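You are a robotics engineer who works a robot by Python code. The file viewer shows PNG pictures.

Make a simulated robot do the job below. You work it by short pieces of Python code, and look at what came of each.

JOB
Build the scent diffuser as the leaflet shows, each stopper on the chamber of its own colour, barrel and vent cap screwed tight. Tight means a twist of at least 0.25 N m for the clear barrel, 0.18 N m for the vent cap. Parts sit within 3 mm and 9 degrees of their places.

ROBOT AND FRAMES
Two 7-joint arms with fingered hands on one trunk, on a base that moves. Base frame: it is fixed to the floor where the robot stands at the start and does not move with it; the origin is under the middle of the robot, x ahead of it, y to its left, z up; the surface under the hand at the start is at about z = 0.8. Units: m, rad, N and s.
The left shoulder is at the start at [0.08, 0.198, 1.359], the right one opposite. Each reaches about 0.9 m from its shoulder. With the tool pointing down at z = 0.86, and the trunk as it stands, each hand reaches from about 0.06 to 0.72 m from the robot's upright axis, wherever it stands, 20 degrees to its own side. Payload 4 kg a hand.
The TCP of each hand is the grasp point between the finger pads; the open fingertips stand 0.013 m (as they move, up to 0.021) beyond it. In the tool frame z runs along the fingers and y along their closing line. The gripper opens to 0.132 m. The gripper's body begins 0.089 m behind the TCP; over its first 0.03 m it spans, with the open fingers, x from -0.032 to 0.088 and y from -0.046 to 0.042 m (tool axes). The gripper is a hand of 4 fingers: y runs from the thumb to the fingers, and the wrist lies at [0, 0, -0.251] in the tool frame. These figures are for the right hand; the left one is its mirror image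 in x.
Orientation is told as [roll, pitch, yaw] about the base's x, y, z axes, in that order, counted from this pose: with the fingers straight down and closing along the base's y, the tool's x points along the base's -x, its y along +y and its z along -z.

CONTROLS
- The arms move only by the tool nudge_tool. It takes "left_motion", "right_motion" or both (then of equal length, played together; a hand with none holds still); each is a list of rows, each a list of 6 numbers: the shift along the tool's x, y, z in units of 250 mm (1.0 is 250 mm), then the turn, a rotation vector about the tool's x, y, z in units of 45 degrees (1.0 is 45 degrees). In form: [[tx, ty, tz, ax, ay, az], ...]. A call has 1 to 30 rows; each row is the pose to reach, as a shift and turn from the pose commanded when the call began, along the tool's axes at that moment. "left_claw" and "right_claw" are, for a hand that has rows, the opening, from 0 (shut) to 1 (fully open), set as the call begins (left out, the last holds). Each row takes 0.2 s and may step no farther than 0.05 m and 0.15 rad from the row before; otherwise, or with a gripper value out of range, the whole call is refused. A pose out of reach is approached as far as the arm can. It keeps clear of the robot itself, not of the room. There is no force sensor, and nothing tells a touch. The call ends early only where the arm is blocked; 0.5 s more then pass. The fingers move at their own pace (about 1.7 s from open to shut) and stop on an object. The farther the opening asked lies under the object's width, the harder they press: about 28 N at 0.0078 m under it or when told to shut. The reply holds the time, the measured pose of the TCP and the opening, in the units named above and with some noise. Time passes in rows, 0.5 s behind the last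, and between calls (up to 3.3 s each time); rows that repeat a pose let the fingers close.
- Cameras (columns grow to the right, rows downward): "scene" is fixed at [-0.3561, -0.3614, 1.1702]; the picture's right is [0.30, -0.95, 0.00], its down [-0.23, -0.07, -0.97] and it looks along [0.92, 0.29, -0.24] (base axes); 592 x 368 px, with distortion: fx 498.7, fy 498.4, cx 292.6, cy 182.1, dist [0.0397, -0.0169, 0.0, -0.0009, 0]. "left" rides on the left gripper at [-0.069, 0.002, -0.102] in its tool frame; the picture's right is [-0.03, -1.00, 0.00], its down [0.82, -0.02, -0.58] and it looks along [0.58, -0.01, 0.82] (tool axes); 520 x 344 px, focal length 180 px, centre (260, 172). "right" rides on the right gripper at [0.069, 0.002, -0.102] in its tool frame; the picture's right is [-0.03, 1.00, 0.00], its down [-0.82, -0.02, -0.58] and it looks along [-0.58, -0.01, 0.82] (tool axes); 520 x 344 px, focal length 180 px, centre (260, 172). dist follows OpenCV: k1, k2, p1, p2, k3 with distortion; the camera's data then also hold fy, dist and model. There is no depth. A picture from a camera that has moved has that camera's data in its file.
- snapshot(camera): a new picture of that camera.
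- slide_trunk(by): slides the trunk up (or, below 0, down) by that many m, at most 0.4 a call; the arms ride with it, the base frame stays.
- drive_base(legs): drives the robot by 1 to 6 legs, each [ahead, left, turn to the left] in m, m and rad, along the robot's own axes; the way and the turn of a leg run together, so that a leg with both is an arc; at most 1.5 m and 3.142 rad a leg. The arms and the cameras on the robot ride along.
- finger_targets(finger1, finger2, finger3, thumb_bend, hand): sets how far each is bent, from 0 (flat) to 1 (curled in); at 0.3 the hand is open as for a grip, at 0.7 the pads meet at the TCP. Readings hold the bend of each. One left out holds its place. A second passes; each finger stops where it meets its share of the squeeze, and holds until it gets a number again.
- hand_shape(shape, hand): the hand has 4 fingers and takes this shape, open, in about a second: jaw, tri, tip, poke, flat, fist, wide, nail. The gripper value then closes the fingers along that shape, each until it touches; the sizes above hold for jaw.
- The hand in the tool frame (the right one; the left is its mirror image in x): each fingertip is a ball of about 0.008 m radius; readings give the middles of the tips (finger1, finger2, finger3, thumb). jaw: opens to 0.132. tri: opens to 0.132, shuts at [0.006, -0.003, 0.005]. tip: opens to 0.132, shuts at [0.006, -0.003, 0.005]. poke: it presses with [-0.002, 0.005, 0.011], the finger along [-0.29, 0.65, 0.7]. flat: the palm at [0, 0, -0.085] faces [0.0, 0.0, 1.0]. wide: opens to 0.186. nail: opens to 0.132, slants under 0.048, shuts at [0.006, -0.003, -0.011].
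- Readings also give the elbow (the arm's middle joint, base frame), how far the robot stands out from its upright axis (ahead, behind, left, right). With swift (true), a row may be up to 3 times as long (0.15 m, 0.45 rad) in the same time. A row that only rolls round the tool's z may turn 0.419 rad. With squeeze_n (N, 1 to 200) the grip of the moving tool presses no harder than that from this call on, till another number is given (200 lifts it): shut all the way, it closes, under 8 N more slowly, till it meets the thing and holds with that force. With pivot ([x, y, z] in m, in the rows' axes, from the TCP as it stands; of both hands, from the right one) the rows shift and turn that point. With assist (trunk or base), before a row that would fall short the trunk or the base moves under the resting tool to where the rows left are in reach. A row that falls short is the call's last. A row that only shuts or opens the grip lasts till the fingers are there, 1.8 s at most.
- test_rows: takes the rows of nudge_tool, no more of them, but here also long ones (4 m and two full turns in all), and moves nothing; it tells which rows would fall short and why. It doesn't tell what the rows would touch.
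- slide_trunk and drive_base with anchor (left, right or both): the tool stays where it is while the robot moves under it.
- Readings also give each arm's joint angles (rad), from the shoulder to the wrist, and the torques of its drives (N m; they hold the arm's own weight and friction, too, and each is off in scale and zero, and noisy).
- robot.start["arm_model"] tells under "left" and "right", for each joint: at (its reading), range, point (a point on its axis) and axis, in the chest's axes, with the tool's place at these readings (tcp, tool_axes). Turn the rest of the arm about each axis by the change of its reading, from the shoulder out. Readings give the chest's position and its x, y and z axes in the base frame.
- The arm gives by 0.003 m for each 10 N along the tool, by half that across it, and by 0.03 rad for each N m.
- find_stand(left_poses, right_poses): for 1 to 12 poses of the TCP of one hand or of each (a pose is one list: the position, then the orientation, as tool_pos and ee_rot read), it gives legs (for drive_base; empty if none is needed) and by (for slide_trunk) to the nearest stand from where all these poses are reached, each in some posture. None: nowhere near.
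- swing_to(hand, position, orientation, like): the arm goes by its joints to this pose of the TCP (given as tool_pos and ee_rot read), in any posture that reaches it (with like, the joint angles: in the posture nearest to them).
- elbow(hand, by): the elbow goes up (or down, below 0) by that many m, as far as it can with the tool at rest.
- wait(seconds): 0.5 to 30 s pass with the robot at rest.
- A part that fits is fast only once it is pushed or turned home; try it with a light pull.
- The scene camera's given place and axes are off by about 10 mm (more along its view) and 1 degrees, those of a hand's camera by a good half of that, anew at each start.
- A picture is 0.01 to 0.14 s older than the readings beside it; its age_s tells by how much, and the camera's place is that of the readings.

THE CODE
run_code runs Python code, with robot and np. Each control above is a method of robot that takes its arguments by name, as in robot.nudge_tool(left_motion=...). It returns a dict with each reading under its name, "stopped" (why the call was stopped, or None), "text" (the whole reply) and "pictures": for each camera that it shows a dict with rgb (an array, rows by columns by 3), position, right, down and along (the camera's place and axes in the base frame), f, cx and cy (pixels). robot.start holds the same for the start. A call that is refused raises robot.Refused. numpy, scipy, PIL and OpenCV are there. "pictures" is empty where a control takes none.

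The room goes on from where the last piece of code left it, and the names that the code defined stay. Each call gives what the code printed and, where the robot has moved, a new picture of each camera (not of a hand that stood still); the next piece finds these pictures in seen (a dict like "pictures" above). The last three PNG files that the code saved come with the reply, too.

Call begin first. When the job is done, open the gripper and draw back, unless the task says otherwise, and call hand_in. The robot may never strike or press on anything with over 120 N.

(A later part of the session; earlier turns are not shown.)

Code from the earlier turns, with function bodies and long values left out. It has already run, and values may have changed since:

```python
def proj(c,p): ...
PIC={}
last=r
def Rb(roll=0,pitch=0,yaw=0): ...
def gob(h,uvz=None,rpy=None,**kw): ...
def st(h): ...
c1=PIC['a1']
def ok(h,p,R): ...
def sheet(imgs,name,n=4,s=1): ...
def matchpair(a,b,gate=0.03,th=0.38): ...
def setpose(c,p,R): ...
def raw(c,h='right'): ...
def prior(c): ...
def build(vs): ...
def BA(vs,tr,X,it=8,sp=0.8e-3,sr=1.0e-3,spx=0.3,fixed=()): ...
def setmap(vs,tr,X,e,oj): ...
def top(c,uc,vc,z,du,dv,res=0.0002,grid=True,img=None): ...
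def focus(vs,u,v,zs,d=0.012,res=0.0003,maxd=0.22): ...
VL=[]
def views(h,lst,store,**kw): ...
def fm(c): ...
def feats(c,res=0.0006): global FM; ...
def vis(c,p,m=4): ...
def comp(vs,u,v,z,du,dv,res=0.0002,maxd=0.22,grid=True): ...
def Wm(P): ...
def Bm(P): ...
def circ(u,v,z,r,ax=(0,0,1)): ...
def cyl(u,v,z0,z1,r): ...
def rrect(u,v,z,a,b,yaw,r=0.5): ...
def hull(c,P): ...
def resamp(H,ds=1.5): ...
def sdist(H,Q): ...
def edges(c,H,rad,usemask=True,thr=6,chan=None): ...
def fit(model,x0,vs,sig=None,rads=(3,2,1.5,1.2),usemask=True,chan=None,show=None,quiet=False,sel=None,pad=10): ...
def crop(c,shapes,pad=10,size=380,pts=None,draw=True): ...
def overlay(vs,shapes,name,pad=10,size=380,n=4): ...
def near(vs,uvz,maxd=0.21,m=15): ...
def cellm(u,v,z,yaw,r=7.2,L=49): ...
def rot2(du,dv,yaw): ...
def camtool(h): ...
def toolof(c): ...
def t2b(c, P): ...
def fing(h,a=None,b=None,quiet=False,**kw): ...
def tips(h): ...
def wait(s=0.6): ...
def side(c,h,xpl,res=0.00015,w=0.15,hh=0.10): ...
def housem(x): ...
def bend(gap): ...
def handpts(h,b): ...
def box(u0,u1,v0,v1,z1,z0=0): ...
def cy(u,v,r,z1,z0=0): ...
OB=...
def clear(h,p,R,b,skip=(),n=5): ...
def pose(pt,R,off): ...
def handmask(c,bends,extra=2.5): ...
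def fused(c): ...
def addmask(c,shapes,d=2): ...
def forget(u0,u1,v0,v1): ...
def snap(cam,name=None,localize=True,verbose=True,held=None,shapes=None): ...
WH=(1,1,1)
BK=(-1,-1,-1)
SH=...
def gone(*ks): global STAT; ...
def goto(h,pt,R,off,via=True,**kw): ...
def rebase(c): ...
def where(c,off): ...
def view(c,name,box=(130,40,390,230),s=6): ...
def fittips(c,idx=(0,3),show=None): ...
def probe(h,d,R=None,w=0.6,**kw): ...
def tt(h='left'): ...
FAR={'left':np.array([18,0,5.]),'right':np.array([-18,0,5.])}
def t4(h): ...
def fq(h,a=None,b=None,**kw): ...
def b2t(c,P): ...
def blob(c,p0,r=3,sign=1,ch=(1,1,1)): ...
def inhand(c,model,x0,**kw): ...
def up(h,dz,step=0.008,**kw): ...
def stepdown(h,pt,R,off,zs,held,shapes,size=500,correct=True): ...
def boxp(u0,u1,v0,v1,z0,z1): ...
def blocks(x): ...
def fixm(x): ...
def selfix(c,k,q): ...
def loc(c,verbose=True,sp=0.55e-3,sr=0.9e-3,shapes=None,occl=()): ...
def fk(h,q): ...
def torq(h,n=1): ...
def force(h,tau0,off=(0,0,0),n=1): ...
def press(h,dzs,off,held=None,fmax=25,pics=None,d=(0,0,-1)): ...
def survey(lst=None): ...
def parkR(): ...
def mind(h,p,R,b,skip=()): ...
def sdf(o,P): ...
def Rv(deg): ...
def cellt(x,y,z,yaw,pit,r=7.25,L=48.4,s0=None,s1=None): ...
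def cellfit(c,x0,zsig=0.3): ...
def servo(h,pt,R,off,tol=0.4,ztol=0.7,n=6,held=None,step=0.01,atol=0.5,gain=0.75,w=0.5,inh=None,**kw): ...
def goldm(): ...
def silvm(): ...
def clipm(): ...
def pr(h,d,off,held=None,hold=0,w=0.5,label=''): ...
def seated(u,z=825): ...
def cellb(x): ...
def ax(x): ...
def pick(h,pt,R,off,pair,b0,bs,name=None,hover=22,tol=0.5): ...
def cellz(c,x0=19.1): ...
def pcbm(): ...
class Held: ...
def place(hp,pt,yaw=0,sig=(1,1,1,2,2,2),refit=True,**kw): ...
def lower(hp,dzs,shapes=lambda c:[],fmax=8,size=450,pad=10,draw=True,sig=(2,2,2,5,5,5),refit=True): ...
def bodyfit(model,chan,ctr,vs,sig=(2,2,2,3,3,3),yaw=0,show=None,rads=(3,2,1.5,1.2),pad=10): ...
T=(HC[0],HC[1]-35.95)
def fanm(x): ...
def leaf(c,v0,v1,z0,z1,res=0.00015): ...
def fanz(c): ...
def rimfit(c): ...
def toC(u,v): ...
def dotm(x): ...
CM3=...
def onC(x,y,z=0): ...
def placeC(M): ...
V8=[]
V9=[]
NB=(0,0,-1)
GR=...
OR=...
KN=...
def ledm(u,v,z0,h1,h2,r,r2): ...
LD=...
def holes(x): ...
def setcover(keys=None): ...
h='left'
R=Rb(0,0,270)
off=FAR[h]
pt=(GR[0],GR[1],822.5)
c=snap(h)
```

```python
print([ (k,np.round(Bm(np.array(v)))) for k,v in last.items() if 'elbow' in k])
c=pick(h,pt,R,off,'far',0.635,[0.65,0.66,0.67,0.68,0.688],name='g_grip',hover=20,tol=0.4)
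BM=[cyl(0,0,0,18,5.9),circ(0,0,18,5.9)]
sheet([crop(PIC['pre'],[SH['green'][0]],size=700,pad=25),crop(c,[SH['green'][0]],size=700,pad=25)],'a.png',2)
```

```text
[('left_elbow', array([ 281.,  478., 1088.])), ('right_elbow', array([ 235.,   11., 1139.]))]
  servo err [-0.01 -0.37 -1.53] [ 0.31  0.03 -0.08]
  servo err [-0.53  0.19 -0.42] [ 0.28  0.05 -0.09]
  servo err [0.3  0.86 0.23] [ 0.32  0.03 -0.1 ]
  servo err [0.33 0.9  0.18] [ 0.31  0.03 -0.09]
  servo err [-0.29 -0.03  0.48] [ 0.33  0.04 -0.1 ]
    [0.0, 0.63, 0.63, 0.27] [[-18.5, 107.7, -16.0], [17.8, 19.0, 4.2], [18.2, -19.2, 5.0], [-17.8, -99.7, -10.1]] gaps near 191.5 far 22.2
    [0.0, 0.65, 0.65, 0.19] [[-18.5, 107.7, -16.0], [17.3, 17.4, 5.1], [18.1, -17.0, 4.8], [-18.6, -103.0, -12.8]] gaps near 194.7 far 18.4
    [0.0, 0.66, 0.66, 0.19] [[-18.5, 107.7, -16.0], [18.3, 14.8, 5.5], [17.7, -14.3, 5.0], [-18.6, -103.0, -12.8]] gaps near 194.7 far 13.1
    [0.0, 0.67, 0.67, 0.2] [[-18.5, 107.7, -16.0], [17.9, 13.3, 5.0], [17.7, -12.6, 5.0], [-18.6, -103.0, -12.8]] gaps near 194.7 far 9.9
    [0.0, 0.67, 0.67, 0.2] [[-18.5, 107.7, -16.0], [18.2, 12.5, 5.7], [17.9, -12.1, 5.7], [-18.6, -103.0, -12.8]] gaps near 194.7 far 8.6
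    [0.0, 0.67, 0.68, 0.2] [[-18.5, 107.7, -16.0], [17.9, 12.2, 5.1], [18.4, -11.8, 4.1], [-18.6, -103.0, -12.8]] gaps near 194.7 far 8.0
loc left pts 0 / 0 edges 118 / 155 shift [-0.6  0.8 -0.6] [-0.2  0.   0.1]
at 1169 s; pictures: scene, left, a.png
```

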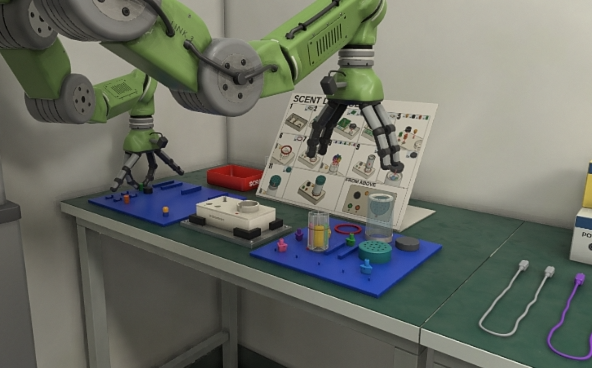

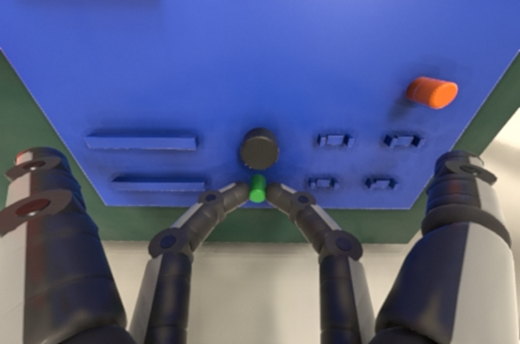

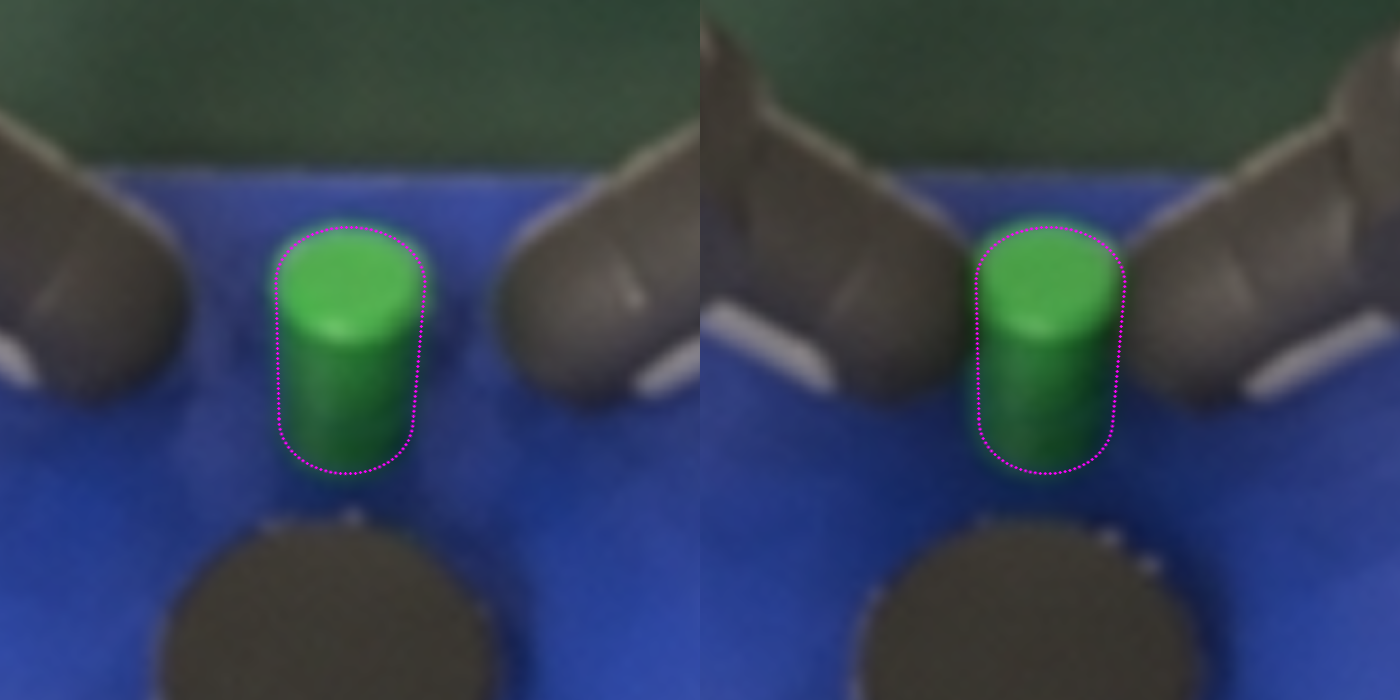

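```python
hb=Held(h,[cyl(0,0,0,18,6.0)],[(0,1,-1)],c,(GR[0],GR[1],809)); print(hb.o); x0=hb.update(c,apply=False,usemask=False,sig=(.7,.7,.5,2,2,2))
gone('green')
up(h,8,0.003); up(h,60,0.015); wait(0.4)
c1=snap(h,held=hb.mask()); x1=hb.update(c1,apply=False,usemask=False,sig=(.7,.7,.5,2,2,2))
T=onC(-22,57); print(T)
goto(h,(T[0],T[1],880),hb.toolR(),hb.o,step=0.03); wait(0.5)
c2=snap(h,held=hb.mask())
sheet([crop(cc,[t2b(cc,P) for P in hb.pts()],size=600,pad=25) for cc in (c,c1,c2)],'a.png',3)
overlay([c2],[s[0] for k,s in SH.items() if k[0]=='c']+placeC(CM3[1:4]),'b.png')
```

```text
[18.2972  0.2768 18.9364]
fit [-0.07  0.26 -0.14  1.21  0.51 -0.06] n 38 med 0.36
Traceback (most recent call last):
  File "code118", line 3, in <module>
    up(h,8,0.003); up(h,60,0.015); wait(0.4)
                                   ~~~~^^^^^
  File "code28", line 3, in wait
    def wait(s=0.6): return upd(robot.wait(seconds=s))
                                ~~~~~~~~~~^^^^^^^^^^^
Refused: 0.4 is not a number from 0.5 to 30
at 1172 s; pictures: scene, left
```

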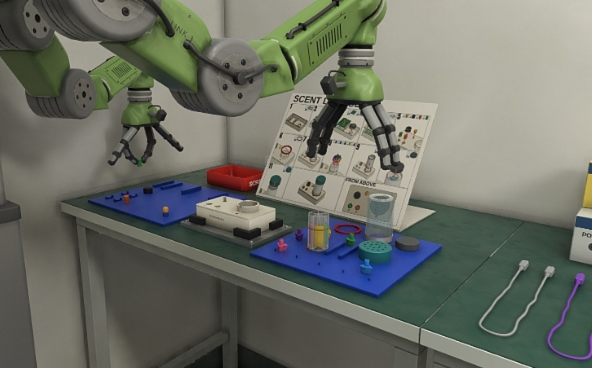

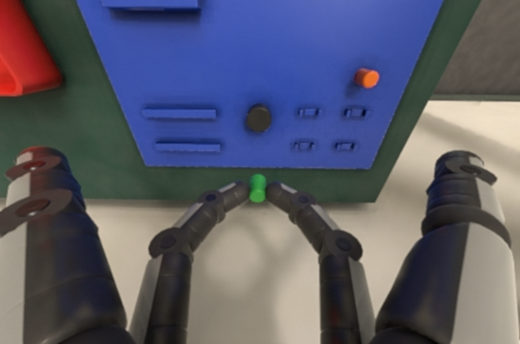

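```python
T=onC(-22,57); print(T)
goto(h,(T[0],T[1],878),hb.toolR(),hb.o,step=0.03); wait(0.5)
c1=snap(h,held=hb.mask())
c2=servo(h,(T[0],T[1],856),hb.toolR(),hb.o,tol=0.6,ztol=1,n=3,held=hb.mask())
sheet([crop(cc,[t2b(cc,P) for P in hb.pts()],size=600,pad=25) for cc in (c,c1,c2)],'a.png',3)
overlay([c1,c2],[s[0] for k,s in SH.items() if k[0]=='c']+placeC(CM3[1:4]),'b.png')
```

```text
[492.5022 307.7145 850.    ]
loc left pts 0 / 2 edges 536 / 601 shift [-1.1 -0.  -0.5] [0.3 0.4 0.3]
  servo err [-0.   -1.32  0.21] [-0.02 -0.    0.04]
  servo err [-0.05  0.08 -0.51] [0.07 0.06 0.02]
at 1178 s; pictures: scene, left, a.png, b.png
```

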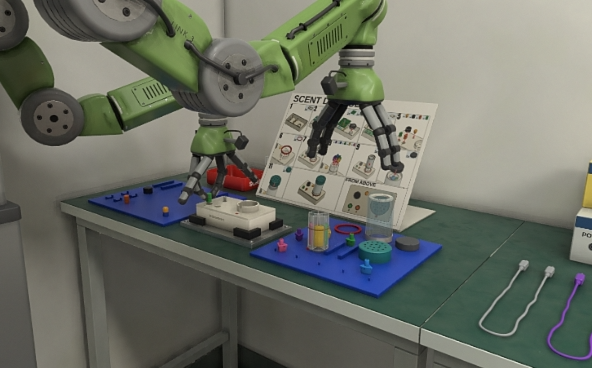

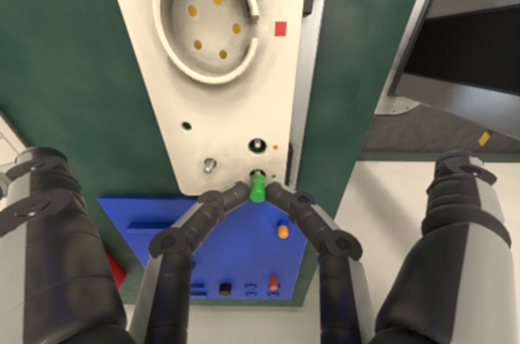

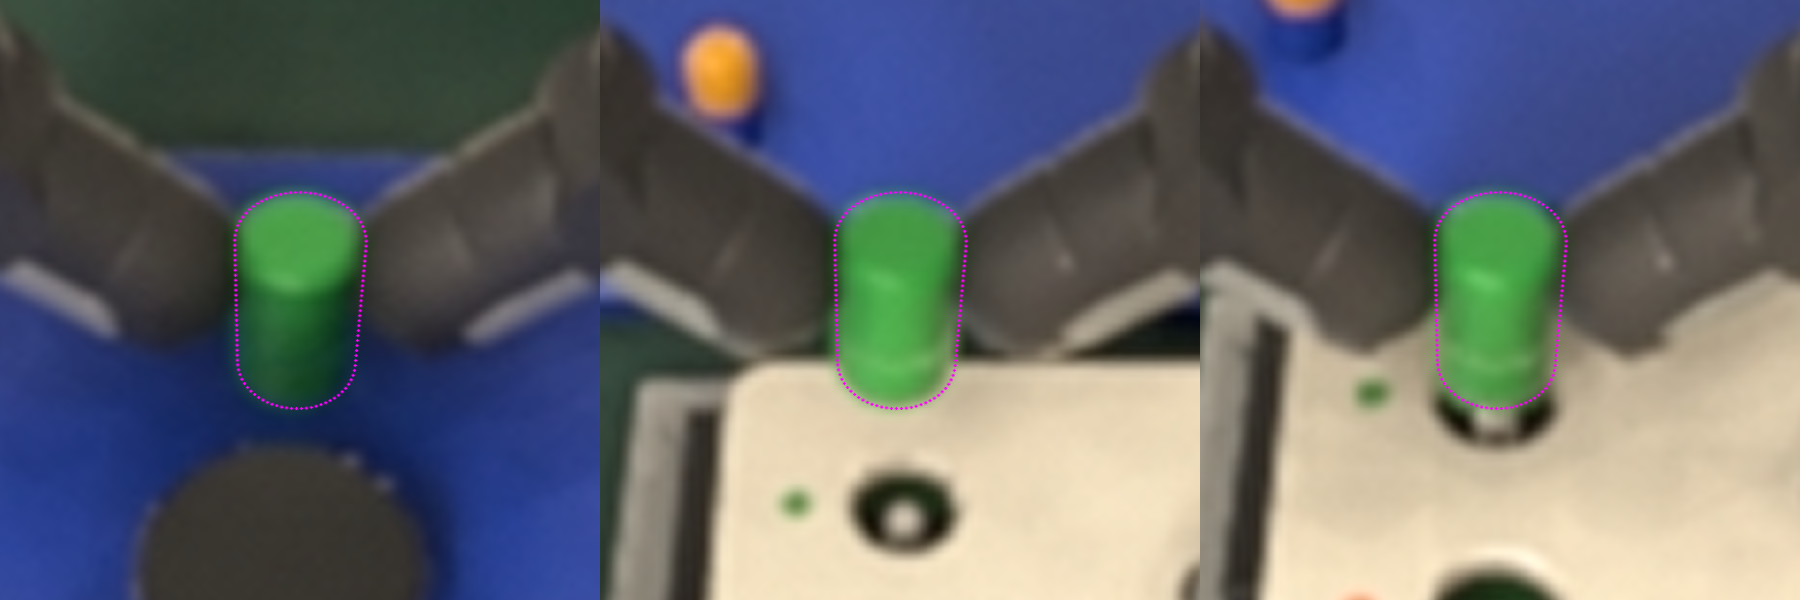

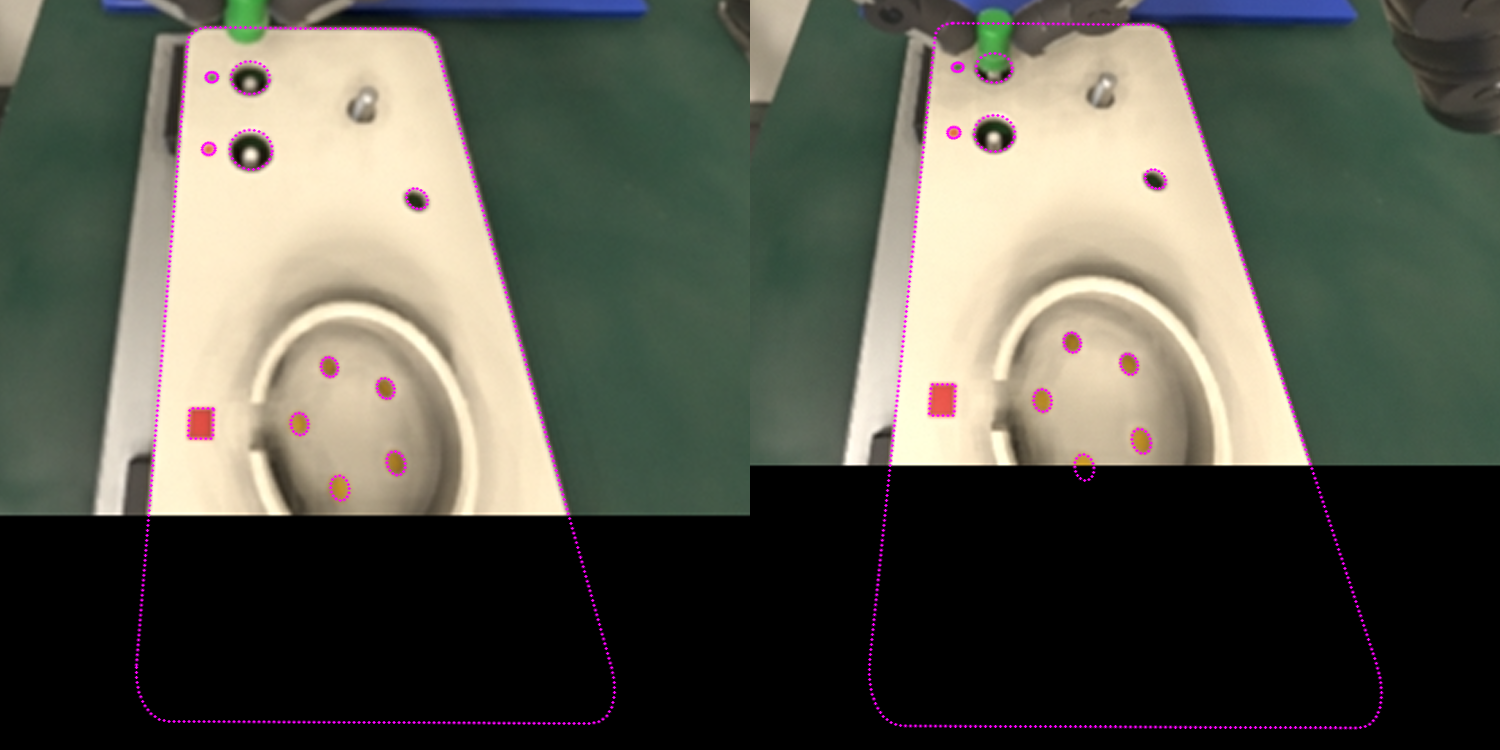

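```python
c=servo(h,(T[0],T[1],851.5),hb.toolR(),hb.o,tol=0.35,ztol=0.7,n=6,held=hb.mask(),gain=0.6)
c=lower(hb,[1.5,3,4.2,5.2],shapes=lambda c:[circ(T[0],T[1],850,6.6)],fmax=3.5,pad=20,refit=False); t4(h)
```

```text
servo err [-0.44 -0.63  0.14] [ 0.04  0.11 -0.01]
  servo err [0.37 0.54 0.38] [ 0.04 -0.03  0.  ]
  servo err [-0.05  0.35 -0.31] [0.   0.02 0.01]
dz 1.5 defl [ 0.3  0.5 -0. ] F [-0.  0.  0.] part at [492.75 308.46 849.86] rot [0.08 0.02 0.02]
dz 3 defl [1.  0.8 0.6] F [-1.  0.  0.] part at [493.45 308.67 848.94] rot [0.04 0.05 0.03]
dz 4.2 defl [ 1.1 -0.2  0.3] F [-0.  0. -0.] part at [493.52 307.71 847.43] rot [0.01 0.01 0.01]
dz 5.2 defl [ 0.8  0.1 -0.5] F [-0.  0. -1.] part at [493.31 308.03 845.7 ] rot [ 0.07 -0.02  0.05]
    [0.0, 0.67, 0.68, 0.2] [[-18.5, 107.7, -16.0], [17.9, 12.2, 5.1], [18.4, -11.8, 4.1], [-18.6, -103.0, -12.8]] gaps near 194.7 far 8.0
at 1186 s; pictures: scene, left, a.png
```

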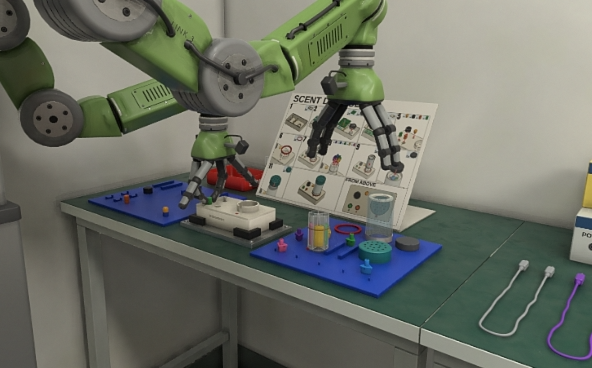

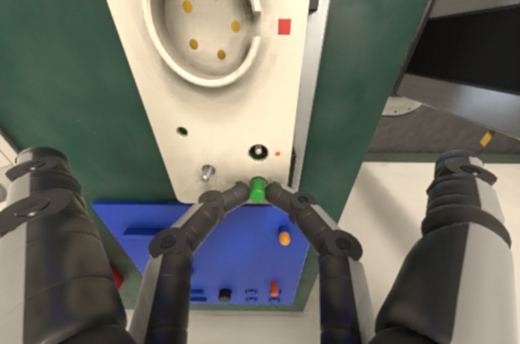

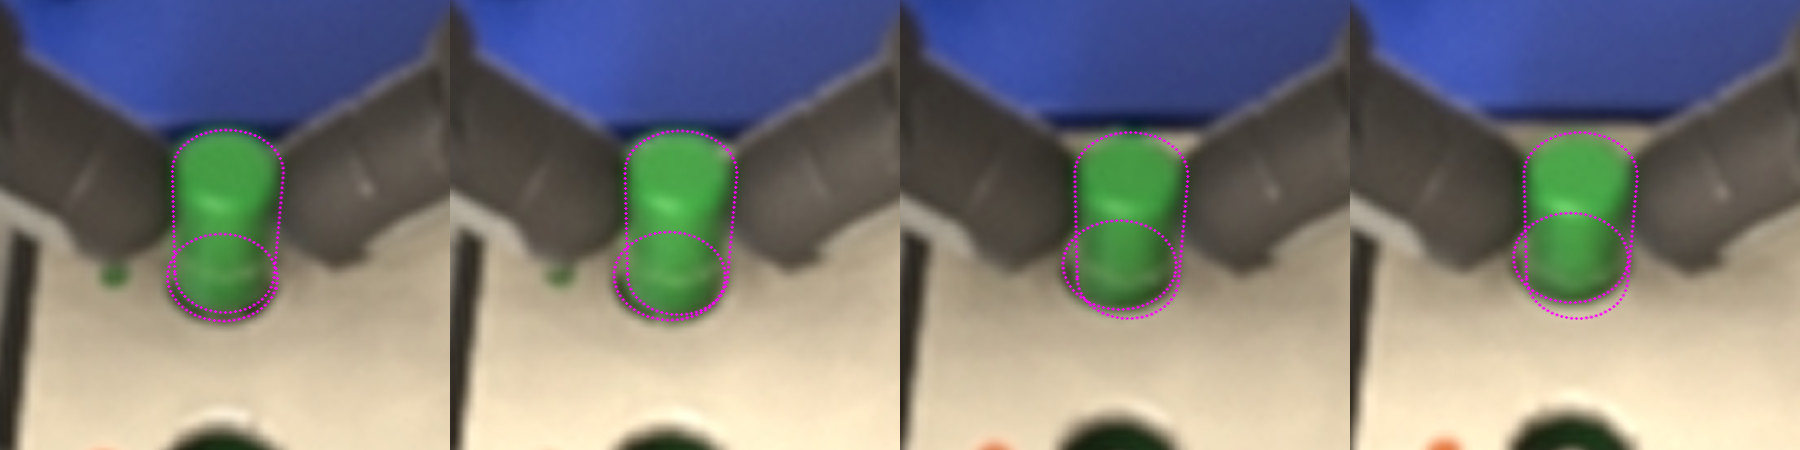

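```python
fq(h,b=0.665); fq(h,b=0.645)
up(h,14,0.004); wait(0.5); c=snap(h)
def btnz(c,T,z0,chan,r=5.9,**kw): return fit(lambda x:[cyl(T[0],T[1],850,x[0],r)],[z0],[c],sig=[5],chan=chan,usemask=False,rads=(4,3,2,1.2),sel=lambda c,k,q:q[:,1]>proj(c,Wm((T[0],T[1],z0))).ravel()[1],**kw)
btnz(c,T,861,(0,1,-1),show='b.png',pad=15)
for b in (0.67,0.69,0.708): fq(h,b=b)
c=servo(h,(T[0],T[1],875),Rb(0,0,270),off,tol=0.5,ztol=1,n=4)
c=press(h,[2,4,6,8,10,12,14],off,fmax=11,pics=lambda c:[cyl(T[0],T[1],850,860,6)])
```

```text
[0.0, 0.66, 0.66, 0.19] [[-18.5, 107.7, -16.0], [18.2, 14.6, 5.4], [18.9, -15.0, 4.8], [-18.6, -103.0, -12.8]] gaps near 194.7 far 13.6
    [0.0, 0.64, 0.64, 0.19] [[-18.5, 107.7, -16.0], [18.0, 16.7, 5.0], [17.8, -16.9, 5.3], [-18.6, -103.0, -12.8]] gaps near 194.7 far 17.6
loc left pts 0 / 0 edges 544 / 605 shift [-0.1 -0.2 -0.7] [ 0.7 -0.1  0.5]
fit [857.65] n 10 med 0.16
    [0.0, 0.67, 0.67, 0.19] [[-18.5, 107.7, -16.0], [18.1, 12.2, 5.5], [17.9, -12.6, 5.2], [-18.6, -103.0, -12.8]] gaps near 194.7 far 8.8
    [0.0, 0.69, 0.69, 0.2] [[-18.5, 107.7, -16.0], [18.5, 10.0, 5.3], [18.0, -9.0, 5.0], [-18.6, -103.0, -12.8]] gaps near 194.7 far 3.0
    [0.0, 0.7, 0.7, 0.21] [[-18.5, 107.7, -16.0], [17.8, 8.5, 5.5], [18.0, -8.1, 4.8], [-18.6, -103.0, -12.8]] gaps near 194.7 far 0.6
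  servo err [ 0.08 -0.37 -0.27] [ 0.4  -0.02 -0.14]
dz 2 pt [492.3 307.3 872.7] defl [-0.3 -0.3 -0.3] F [-1.  0.  1.] tips [[108.0, -16.0], [8.0, 6.0], [-8.0, 5.0], [-103.0, -13.0]]
dz 4 pt [492.  308.  871.2] defl [-0.6  0.4  0.2] F [-0.  0. -0.] tips [[108.0, -16.0], [8.0, 6.0], [-8.0, 5.0], [-103.0, -13.0]]
dz 6 pt [492.6 307.7 868.4] defl [ 0.   0.2 -0.6] F [-0.  0.  0.] tips [[108.0, -16.0], [8.0, 6.0], [-8.0, 5.0], [-103.0, -13.0]]
dz 8 pt [493.1 308.3 866.1] defl [ 0.5  0.7 -0.9] F [-0.  0. -0.] tips [[108.0, -16.0], [8.0, 6.0], [-8.0, 5.0], [-103.0, -13.0]]
dz 10 pt [493.2 307.4 865.9] defl [ 0.6 -0.2  0.9] F [-0.  1.  5.] tips [[108.0, -16.0], [8.0, 6.0], [-8.0, 5.0], [-103.0, -13.0]]
dz 12 pt [494.1 307.5 865.5] defl [ 1.5 -0.1  2.5] F [ 1. -0.  6.] tips [[108.0, -16.0], [6.0, 6.0], [-8.0, 5.0], [-103.0, -13.0]]
dz 14 pt [494.2 307.4 865.3] defl [ 1.6 -0.1  4.3] F [ 0.  1. 11.] tips [[108.0, -16.0], [6.0, 6.0], [-8.0, 5.0], [-103.0, -13.0]]
at 1202 s; pictures: scene, left, b.png, a.png
```

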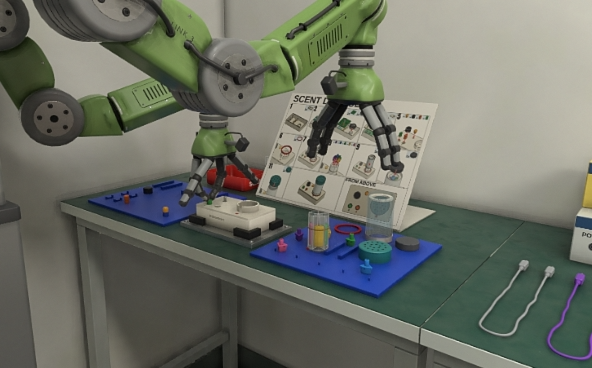

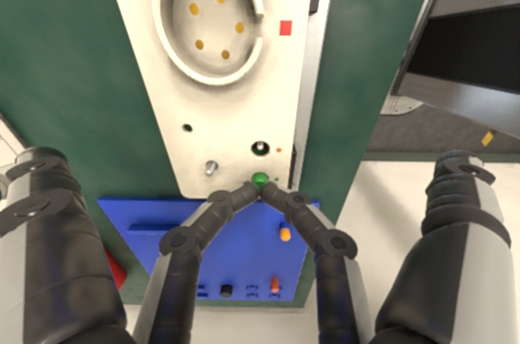

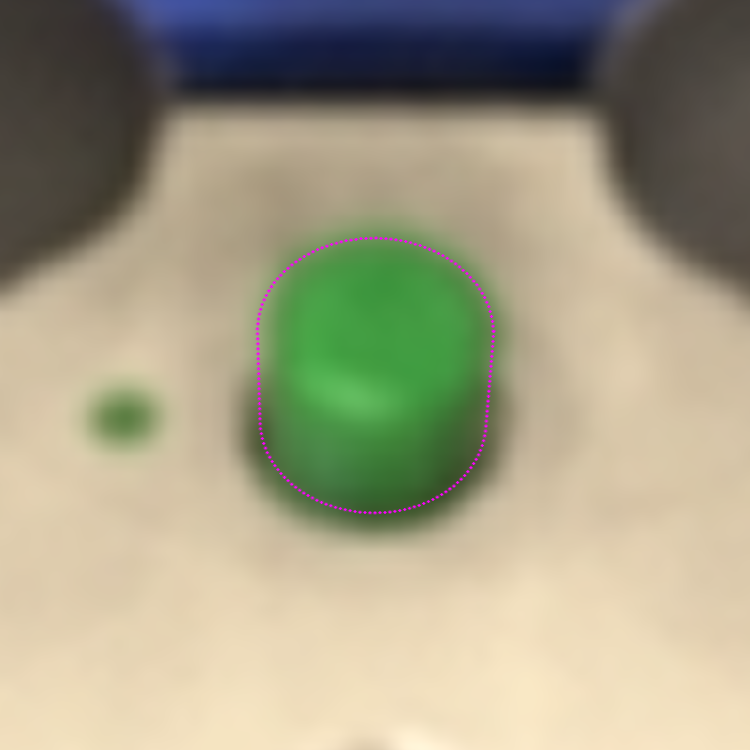

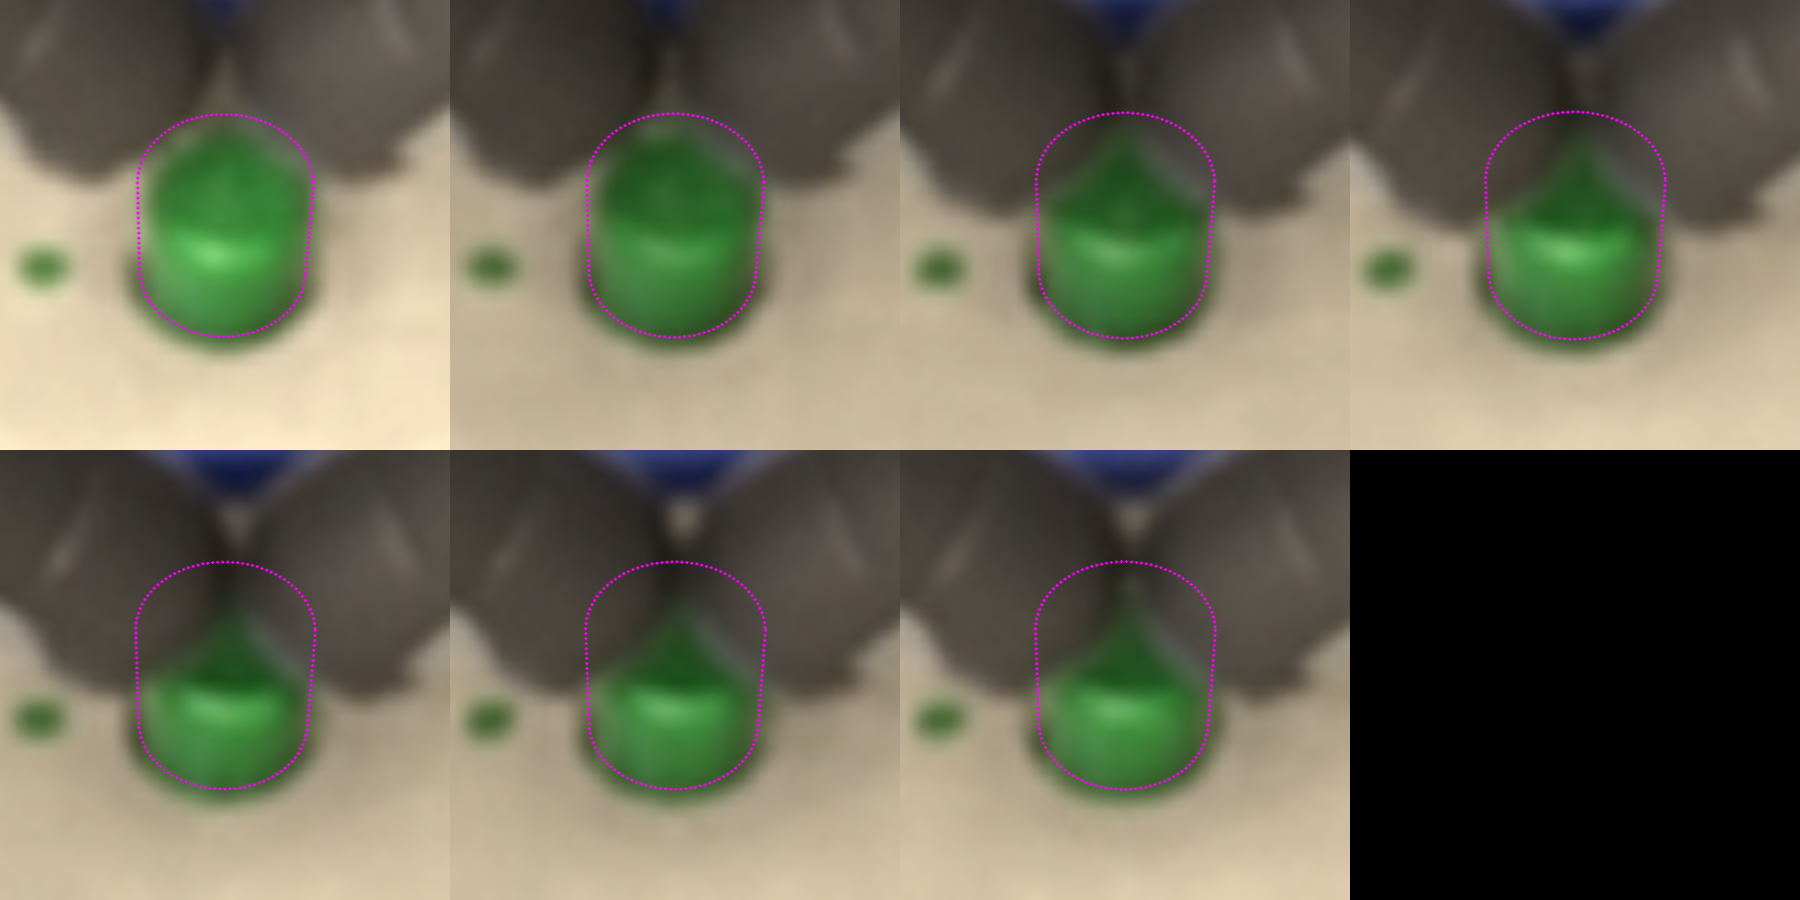

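```python
c=press(h,[2],off,fmax=11)
up(h,12,0.003); up(h,25,0.01)
OB['greenb']=cy(T[0],T[1],6,859)
fq(h,b=0.63)
pt=(OR[0],OR[1],822.5); R=Rb(0,0,270)
print(mind(h,*pose(pt,R,off),[0,0.63,0.63,0],skip=('orange',)))
assert ok(h,*pose((pt[0],pt[1],885),R,off)); goto(h,(pt[0],pt[1],885),R,off,step=0.03)
assert ok(h,*pose(pt,R,off))
c=pick(h,pt,R,off,'far',0.635,[0.65,0.66,0.67,0.68,0.688],name='o_grip',hover=20,tol=0.4)
sheet([crop(PIC['pre'],[SH['orange'][0]],size=700,pad=25),crop(c,[SH['orange'][0]],size=700,pad=25)],'a.png',2)
```

```text
dz 2 pt [495.  307.1 864.9] defl [ 2.4 -0.5  5.8] F [-2.  2.  5.] tips [[108.0, -16.0], [6.0, 5.0], [-10.0, 5.0], [-103.0, -13.0]]
    [0.0, 0.66, 0.64, 0.2] [[-18.5, 107.7, -16.0], [17.9, 14.6, 5.1], [18.6, -18.4, 4.5], [-18.6, -103.0, -12.8]] gaps near 194.7 far 17.0
(3.2, 'mat', 'f2nail')
  servo err [2.18 0.65 0.53] [ 0.33  0.07 -0.16]
  servo err [ 0.15 -0.43  0.15] [ 0.35  0.05 -0.13]
  servo err [-0.8  -0.42  0.17] [ 0.32  0.01 -0.09]
  servo err [-0.81 -0.43  0.12] [ 0.32  0.01 -0.1 ]
  servo err [-0.08 -0.53 -0.  ] [ 0.34  0.06 -0.14]
  servo err [0.19 0.6  0.09] [ 0.36  0.06 -0.12]
  servo err [0.2  0.59 0.09] [ 0.36  0.06 -0.12]
  servo err [-0.44 -0.02  0.  ] [ 0.34  0.06 -0.21]
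    [0.0, 0.63, 0.63, 0.18] [[-18.5, 107.7, -16.0], [18.6, 19.4, 5.1], [18.0, -20.3, 5.7], [-18.6, -103.0, -12.8]] gaps near 194.7 far 23.7
    [0.0, 0.65, 0.65, 0.19] [[-18.5, 107.7, -16.0], [18.2, 15.8, 4.5], [18.4, -15.6, 4.4], [-18.6, -103.0, -12.8]] gaps near 194.7 far 15.4
    [0.0, 0.66, 0.66, 0.19] [[-18.5, 107.7, -16.0], [17.4, 14.7, 4.5], [17.4, -14.1, 4.4], [-18.6, -103.0, -12.8]] gaps near 194.7 far 12.8
    [0.0, 0.67, 0.67, 0.19] [[-18.5, 107.7, -16.0], [18.2, 13.0, 4.9], [17.4, -14.1, 4.4], [-18.6, -103.0, -12.8]] gaps near 194.7 far 11.1
    [0.0, 0.67, 0.67, 0.2] [[-18.5, 107.7, -16.0], [17.5, 12.0, 6.0], [17.9, -12.1, 6.5], [-18.6, -103.0, -12.8]] gaps near 194.7 far 8.1
    [0.0, 0.67, 0.68, 0.2] [[-18.5, 107.7, -16.0], [18.6, 11.8, 4.9], [18.1, -12.4, 4.8], [-18.6, -103.0, -12.8]] gaps near 194.7 far 8.2
loc left pts 0 / 0 edges 57 / 85 shift [ 0.3 -0.  -0.2] [ 0.1 -0.1 -0. ]
at 1225 s; pictures: scene, left, a.png
```

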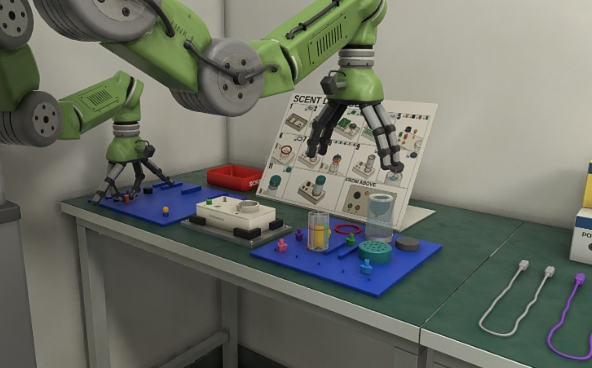

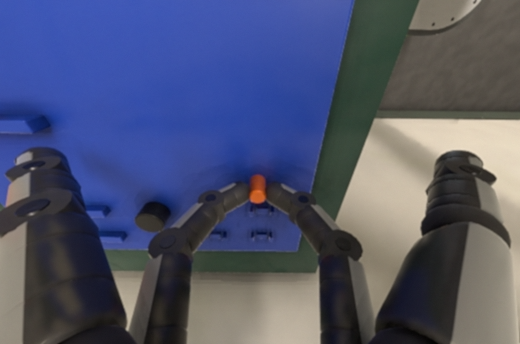

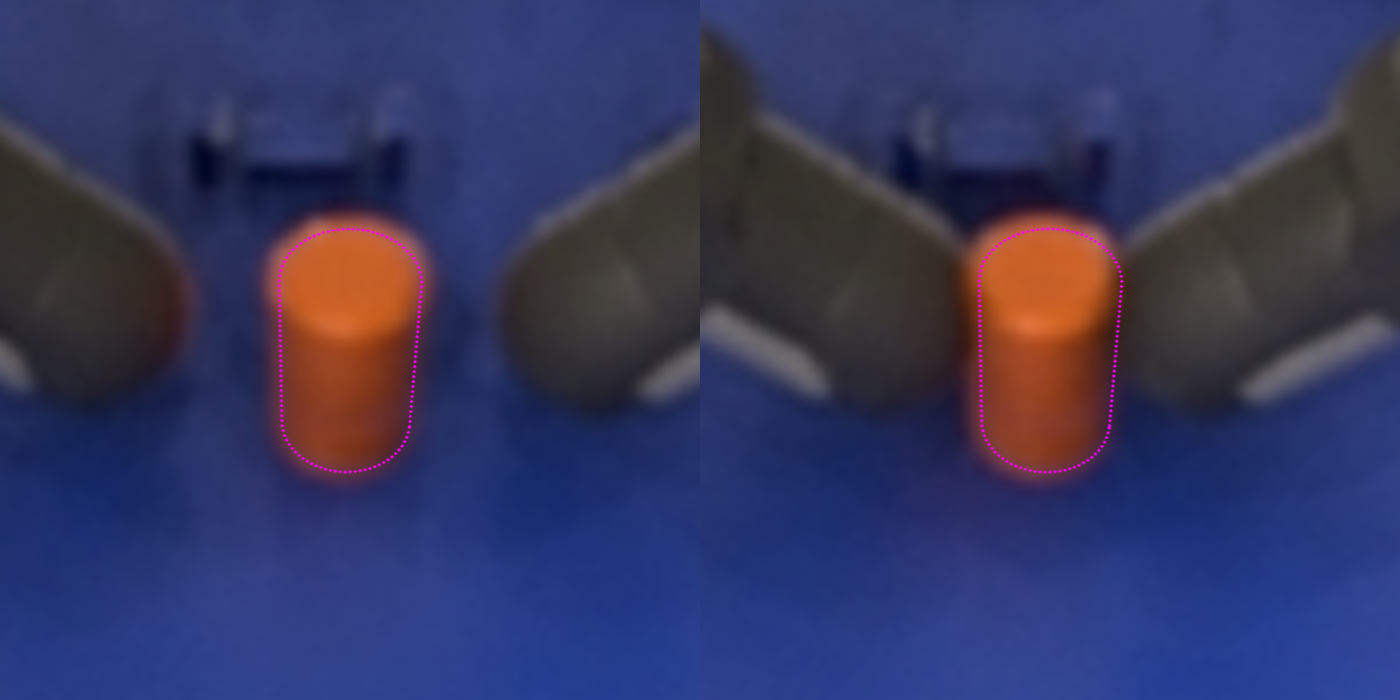

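```python
hb=Held(h,[cyl(0,0,0,18,6.1)],[(1,0,0)],c,(OR[0],OR[1],809)); print(hb.o); x0=hb.update(c,usemask=False,sig=(.5,.3,.2,1,1,1)); print(hb.o)
gone('orange')
up(h,8,0.003); up(h,60,0.015)
T=onC(-22,31); print(T)
goto(h,(T[0],T[1],878),hb.toolR(),hb.o,step=0.03)
c2=servo(h,(T[0],T[1],856),hb.toolR(),hb.o,tol=0.6,ztol=1,n=3,held=hb.mask())
c3=servo(h,(T[0],T[1],851.5),hb.toolR(),hb.o,tol=0.35,ztol=0.7,n=6,held=hb.mask(),gain=0.6)
sheet([crop(cc,[t2b(cc,P) for P in hb.pts()]+([circ(T[0],T[1],850,6.6)] if cc is not c else []),size=600,pad=25) for cc in (c,c2,c3)],'a.png',3)
```

```text
[18.1311  0.4786 18.1223]
fit [-0.23  0.04  0.   -0.06  0.12 -0.03] n 42 med 0.24
[18.1678  0.2513 18.1206]
[492.661 281.715 850.   ]
  servo err [-0.26 -1.2  -0.89] [-0.1   0.2  -0.04]
  servo err [-0.39  0.96 -1.18] [-0.03  0.17 -0.05]
  servo err [-0.52 -0.13 -0.55] [-0.07  0.19 -0.05]
  servo err [ 0.1  -0.9  -0.21] [-0.06  0.14 -0.02]
  servo err [-0.9  -0.29  0.16] [-0.12  0.22 -0.06]
  servo err [-0.22  0.48  0.04] [-0.06  0.18 -0.05]
  servo err [-0.13 -0.57  0.47] [-0.07  0.14 -0.03]
  servo err [0.49 0.09 0.36] [-0.08  0.17 -0.01]
  servo err [0.48 0.11 0.31] [-0.09  0.16 -0.01]
at 1240 s; pictures: scene, left, a.png
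```

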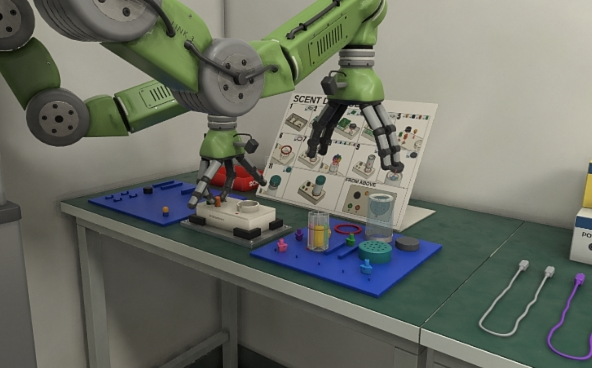

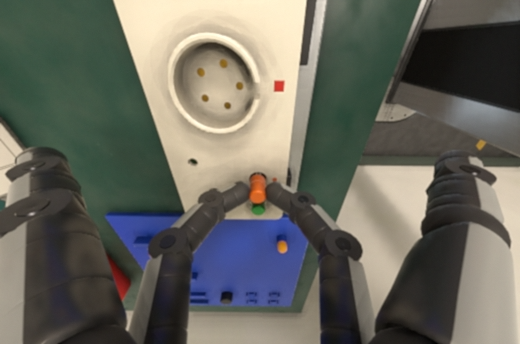

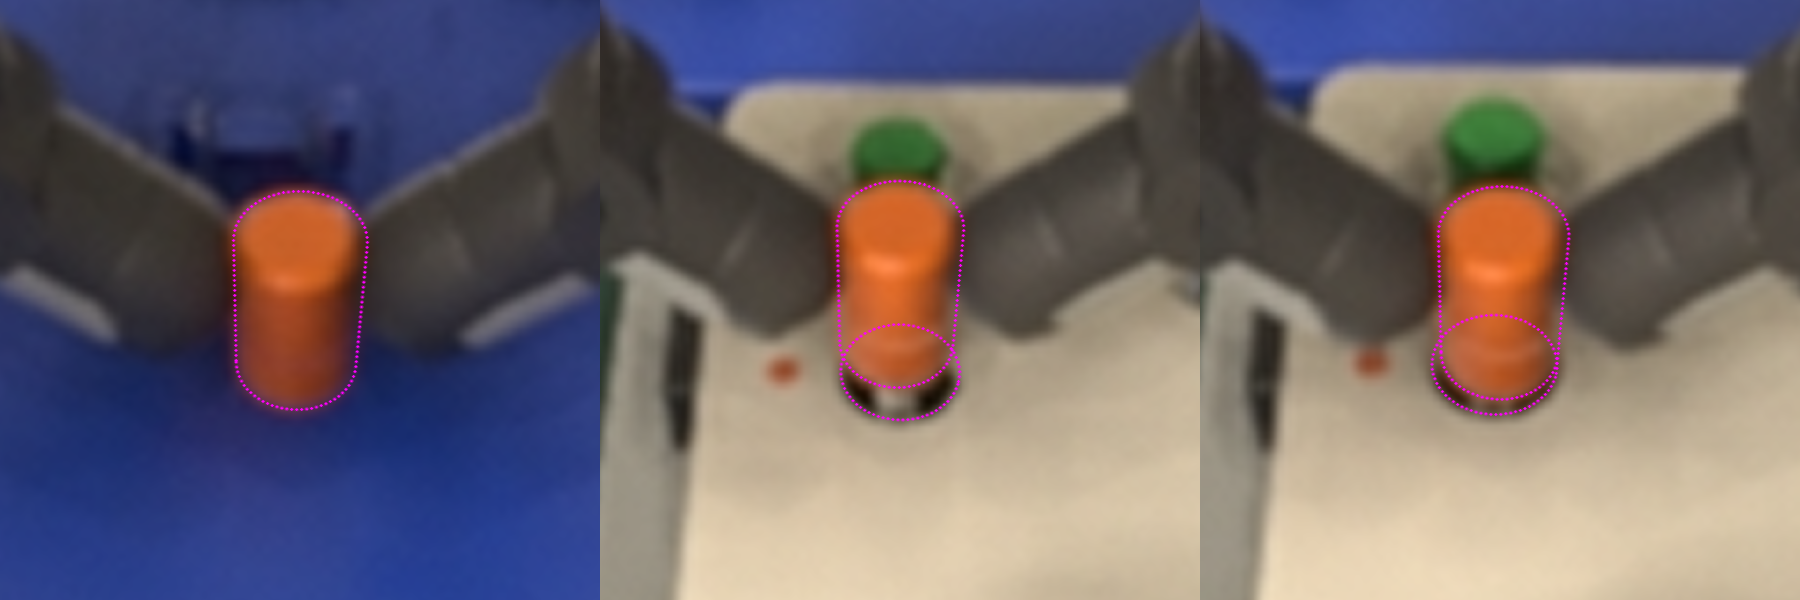

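```python
c=lower(hb,[1.5,3,4.2,5.2],shapes=lambda c:[circ(T[0],T[1],850,6.6)],fmax=3.5,pad=20,refit=False); t4(h)
```

```text
dz 1.5 defl [0.  1.2 0.3] F [-0. -0.  1.] part at [492.86 282.92 850.42] rot [-0.03  0.17 -0.04]
dz 3 defl [-0.5  0.9  1.4] F [ 0. -0.  1.] part at [492.39 282.61 850.04] rot [-0.05  0.17 -0.03]
dz 4.2 defl [0.2 1.2 0. ] F [ 1. -0. -0.] part at [493.05 282.9  847.44] rot [-0.06  0.19 -0.01]
dz 5.2 defl [-0.2  1.1 -0.2] F [ 1. -1. -1.] part at [492.67 282.83 846.24] rot [-0.1   0.2  -0.03]
    [0.0, 0.67, 0.68, 0.2] [[-18.5, 107.7, -16.0], [17.6, 13.5, 5.1], [18.8, -11.8, 4.8], [-18.6, -103.0, -12.8]] gaps near 194.7 far 9.3
at 1245 s; pictures: scene, left, a.png
```

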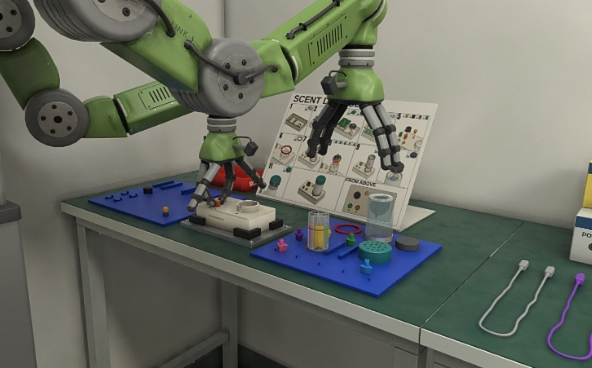

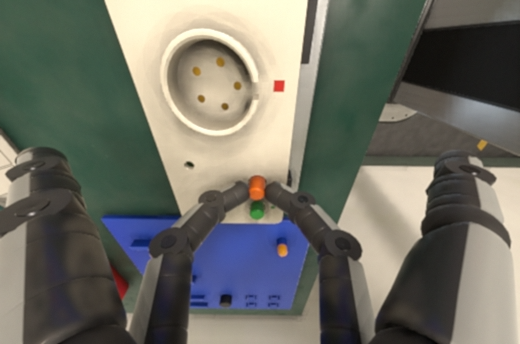

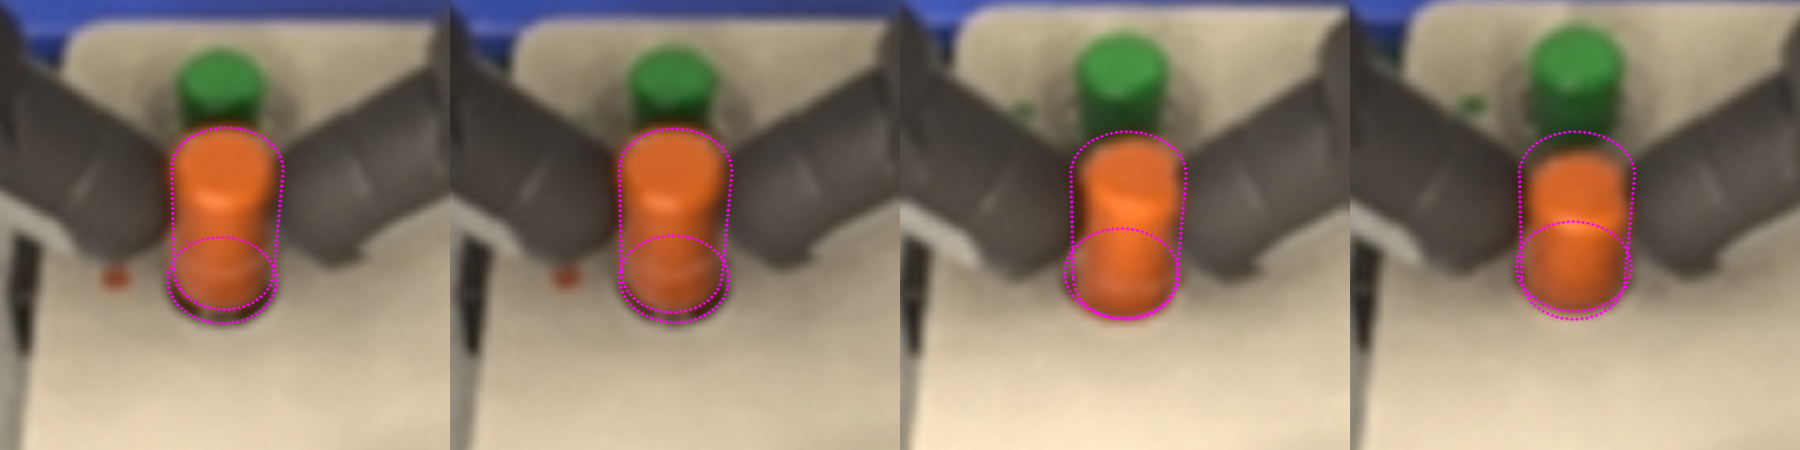

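```python
fq(h,b=0.665); c1=snap(h,verbose=False); fq(h,b=0.645); c2=snap(h,verbose=False)
up(h,14,0.004); wait(0.5); c=snap(h)
sheet([crop(cc,[cyl(T[0],T[1],850,858.5,6),cyl(*onC(-22,57)[:2],850,858.5,6)],size=600,pad=15) for cc in (c1,c2,c)],'a.png',3)
```

```text
[0.0, 0.66, 0.66, 0.19] [[-18.5, 107.7, -16.0], [17.8, 15.3, 5.5], [17.7, -14.2, 5.3], [-18.6, -103.0, -12.8]] gaps near 194.7 far 13.5
    [0.0, 0.64, 0.64, 0.19] [[-18.5, 107.7, -16.0], [17.7, 18.0, 5.6], [18.2, -17.2, 5.2], [-18.6, -103.0, -12.8]] gaps near 194.7 far 19.2
loc left pts 0 / 0 edges 568 / 613 shift [-0.2 -0.6 -0.6] [0.9 0.2 0. ]
at 1248 s; pictures: scene, left, a.png
```

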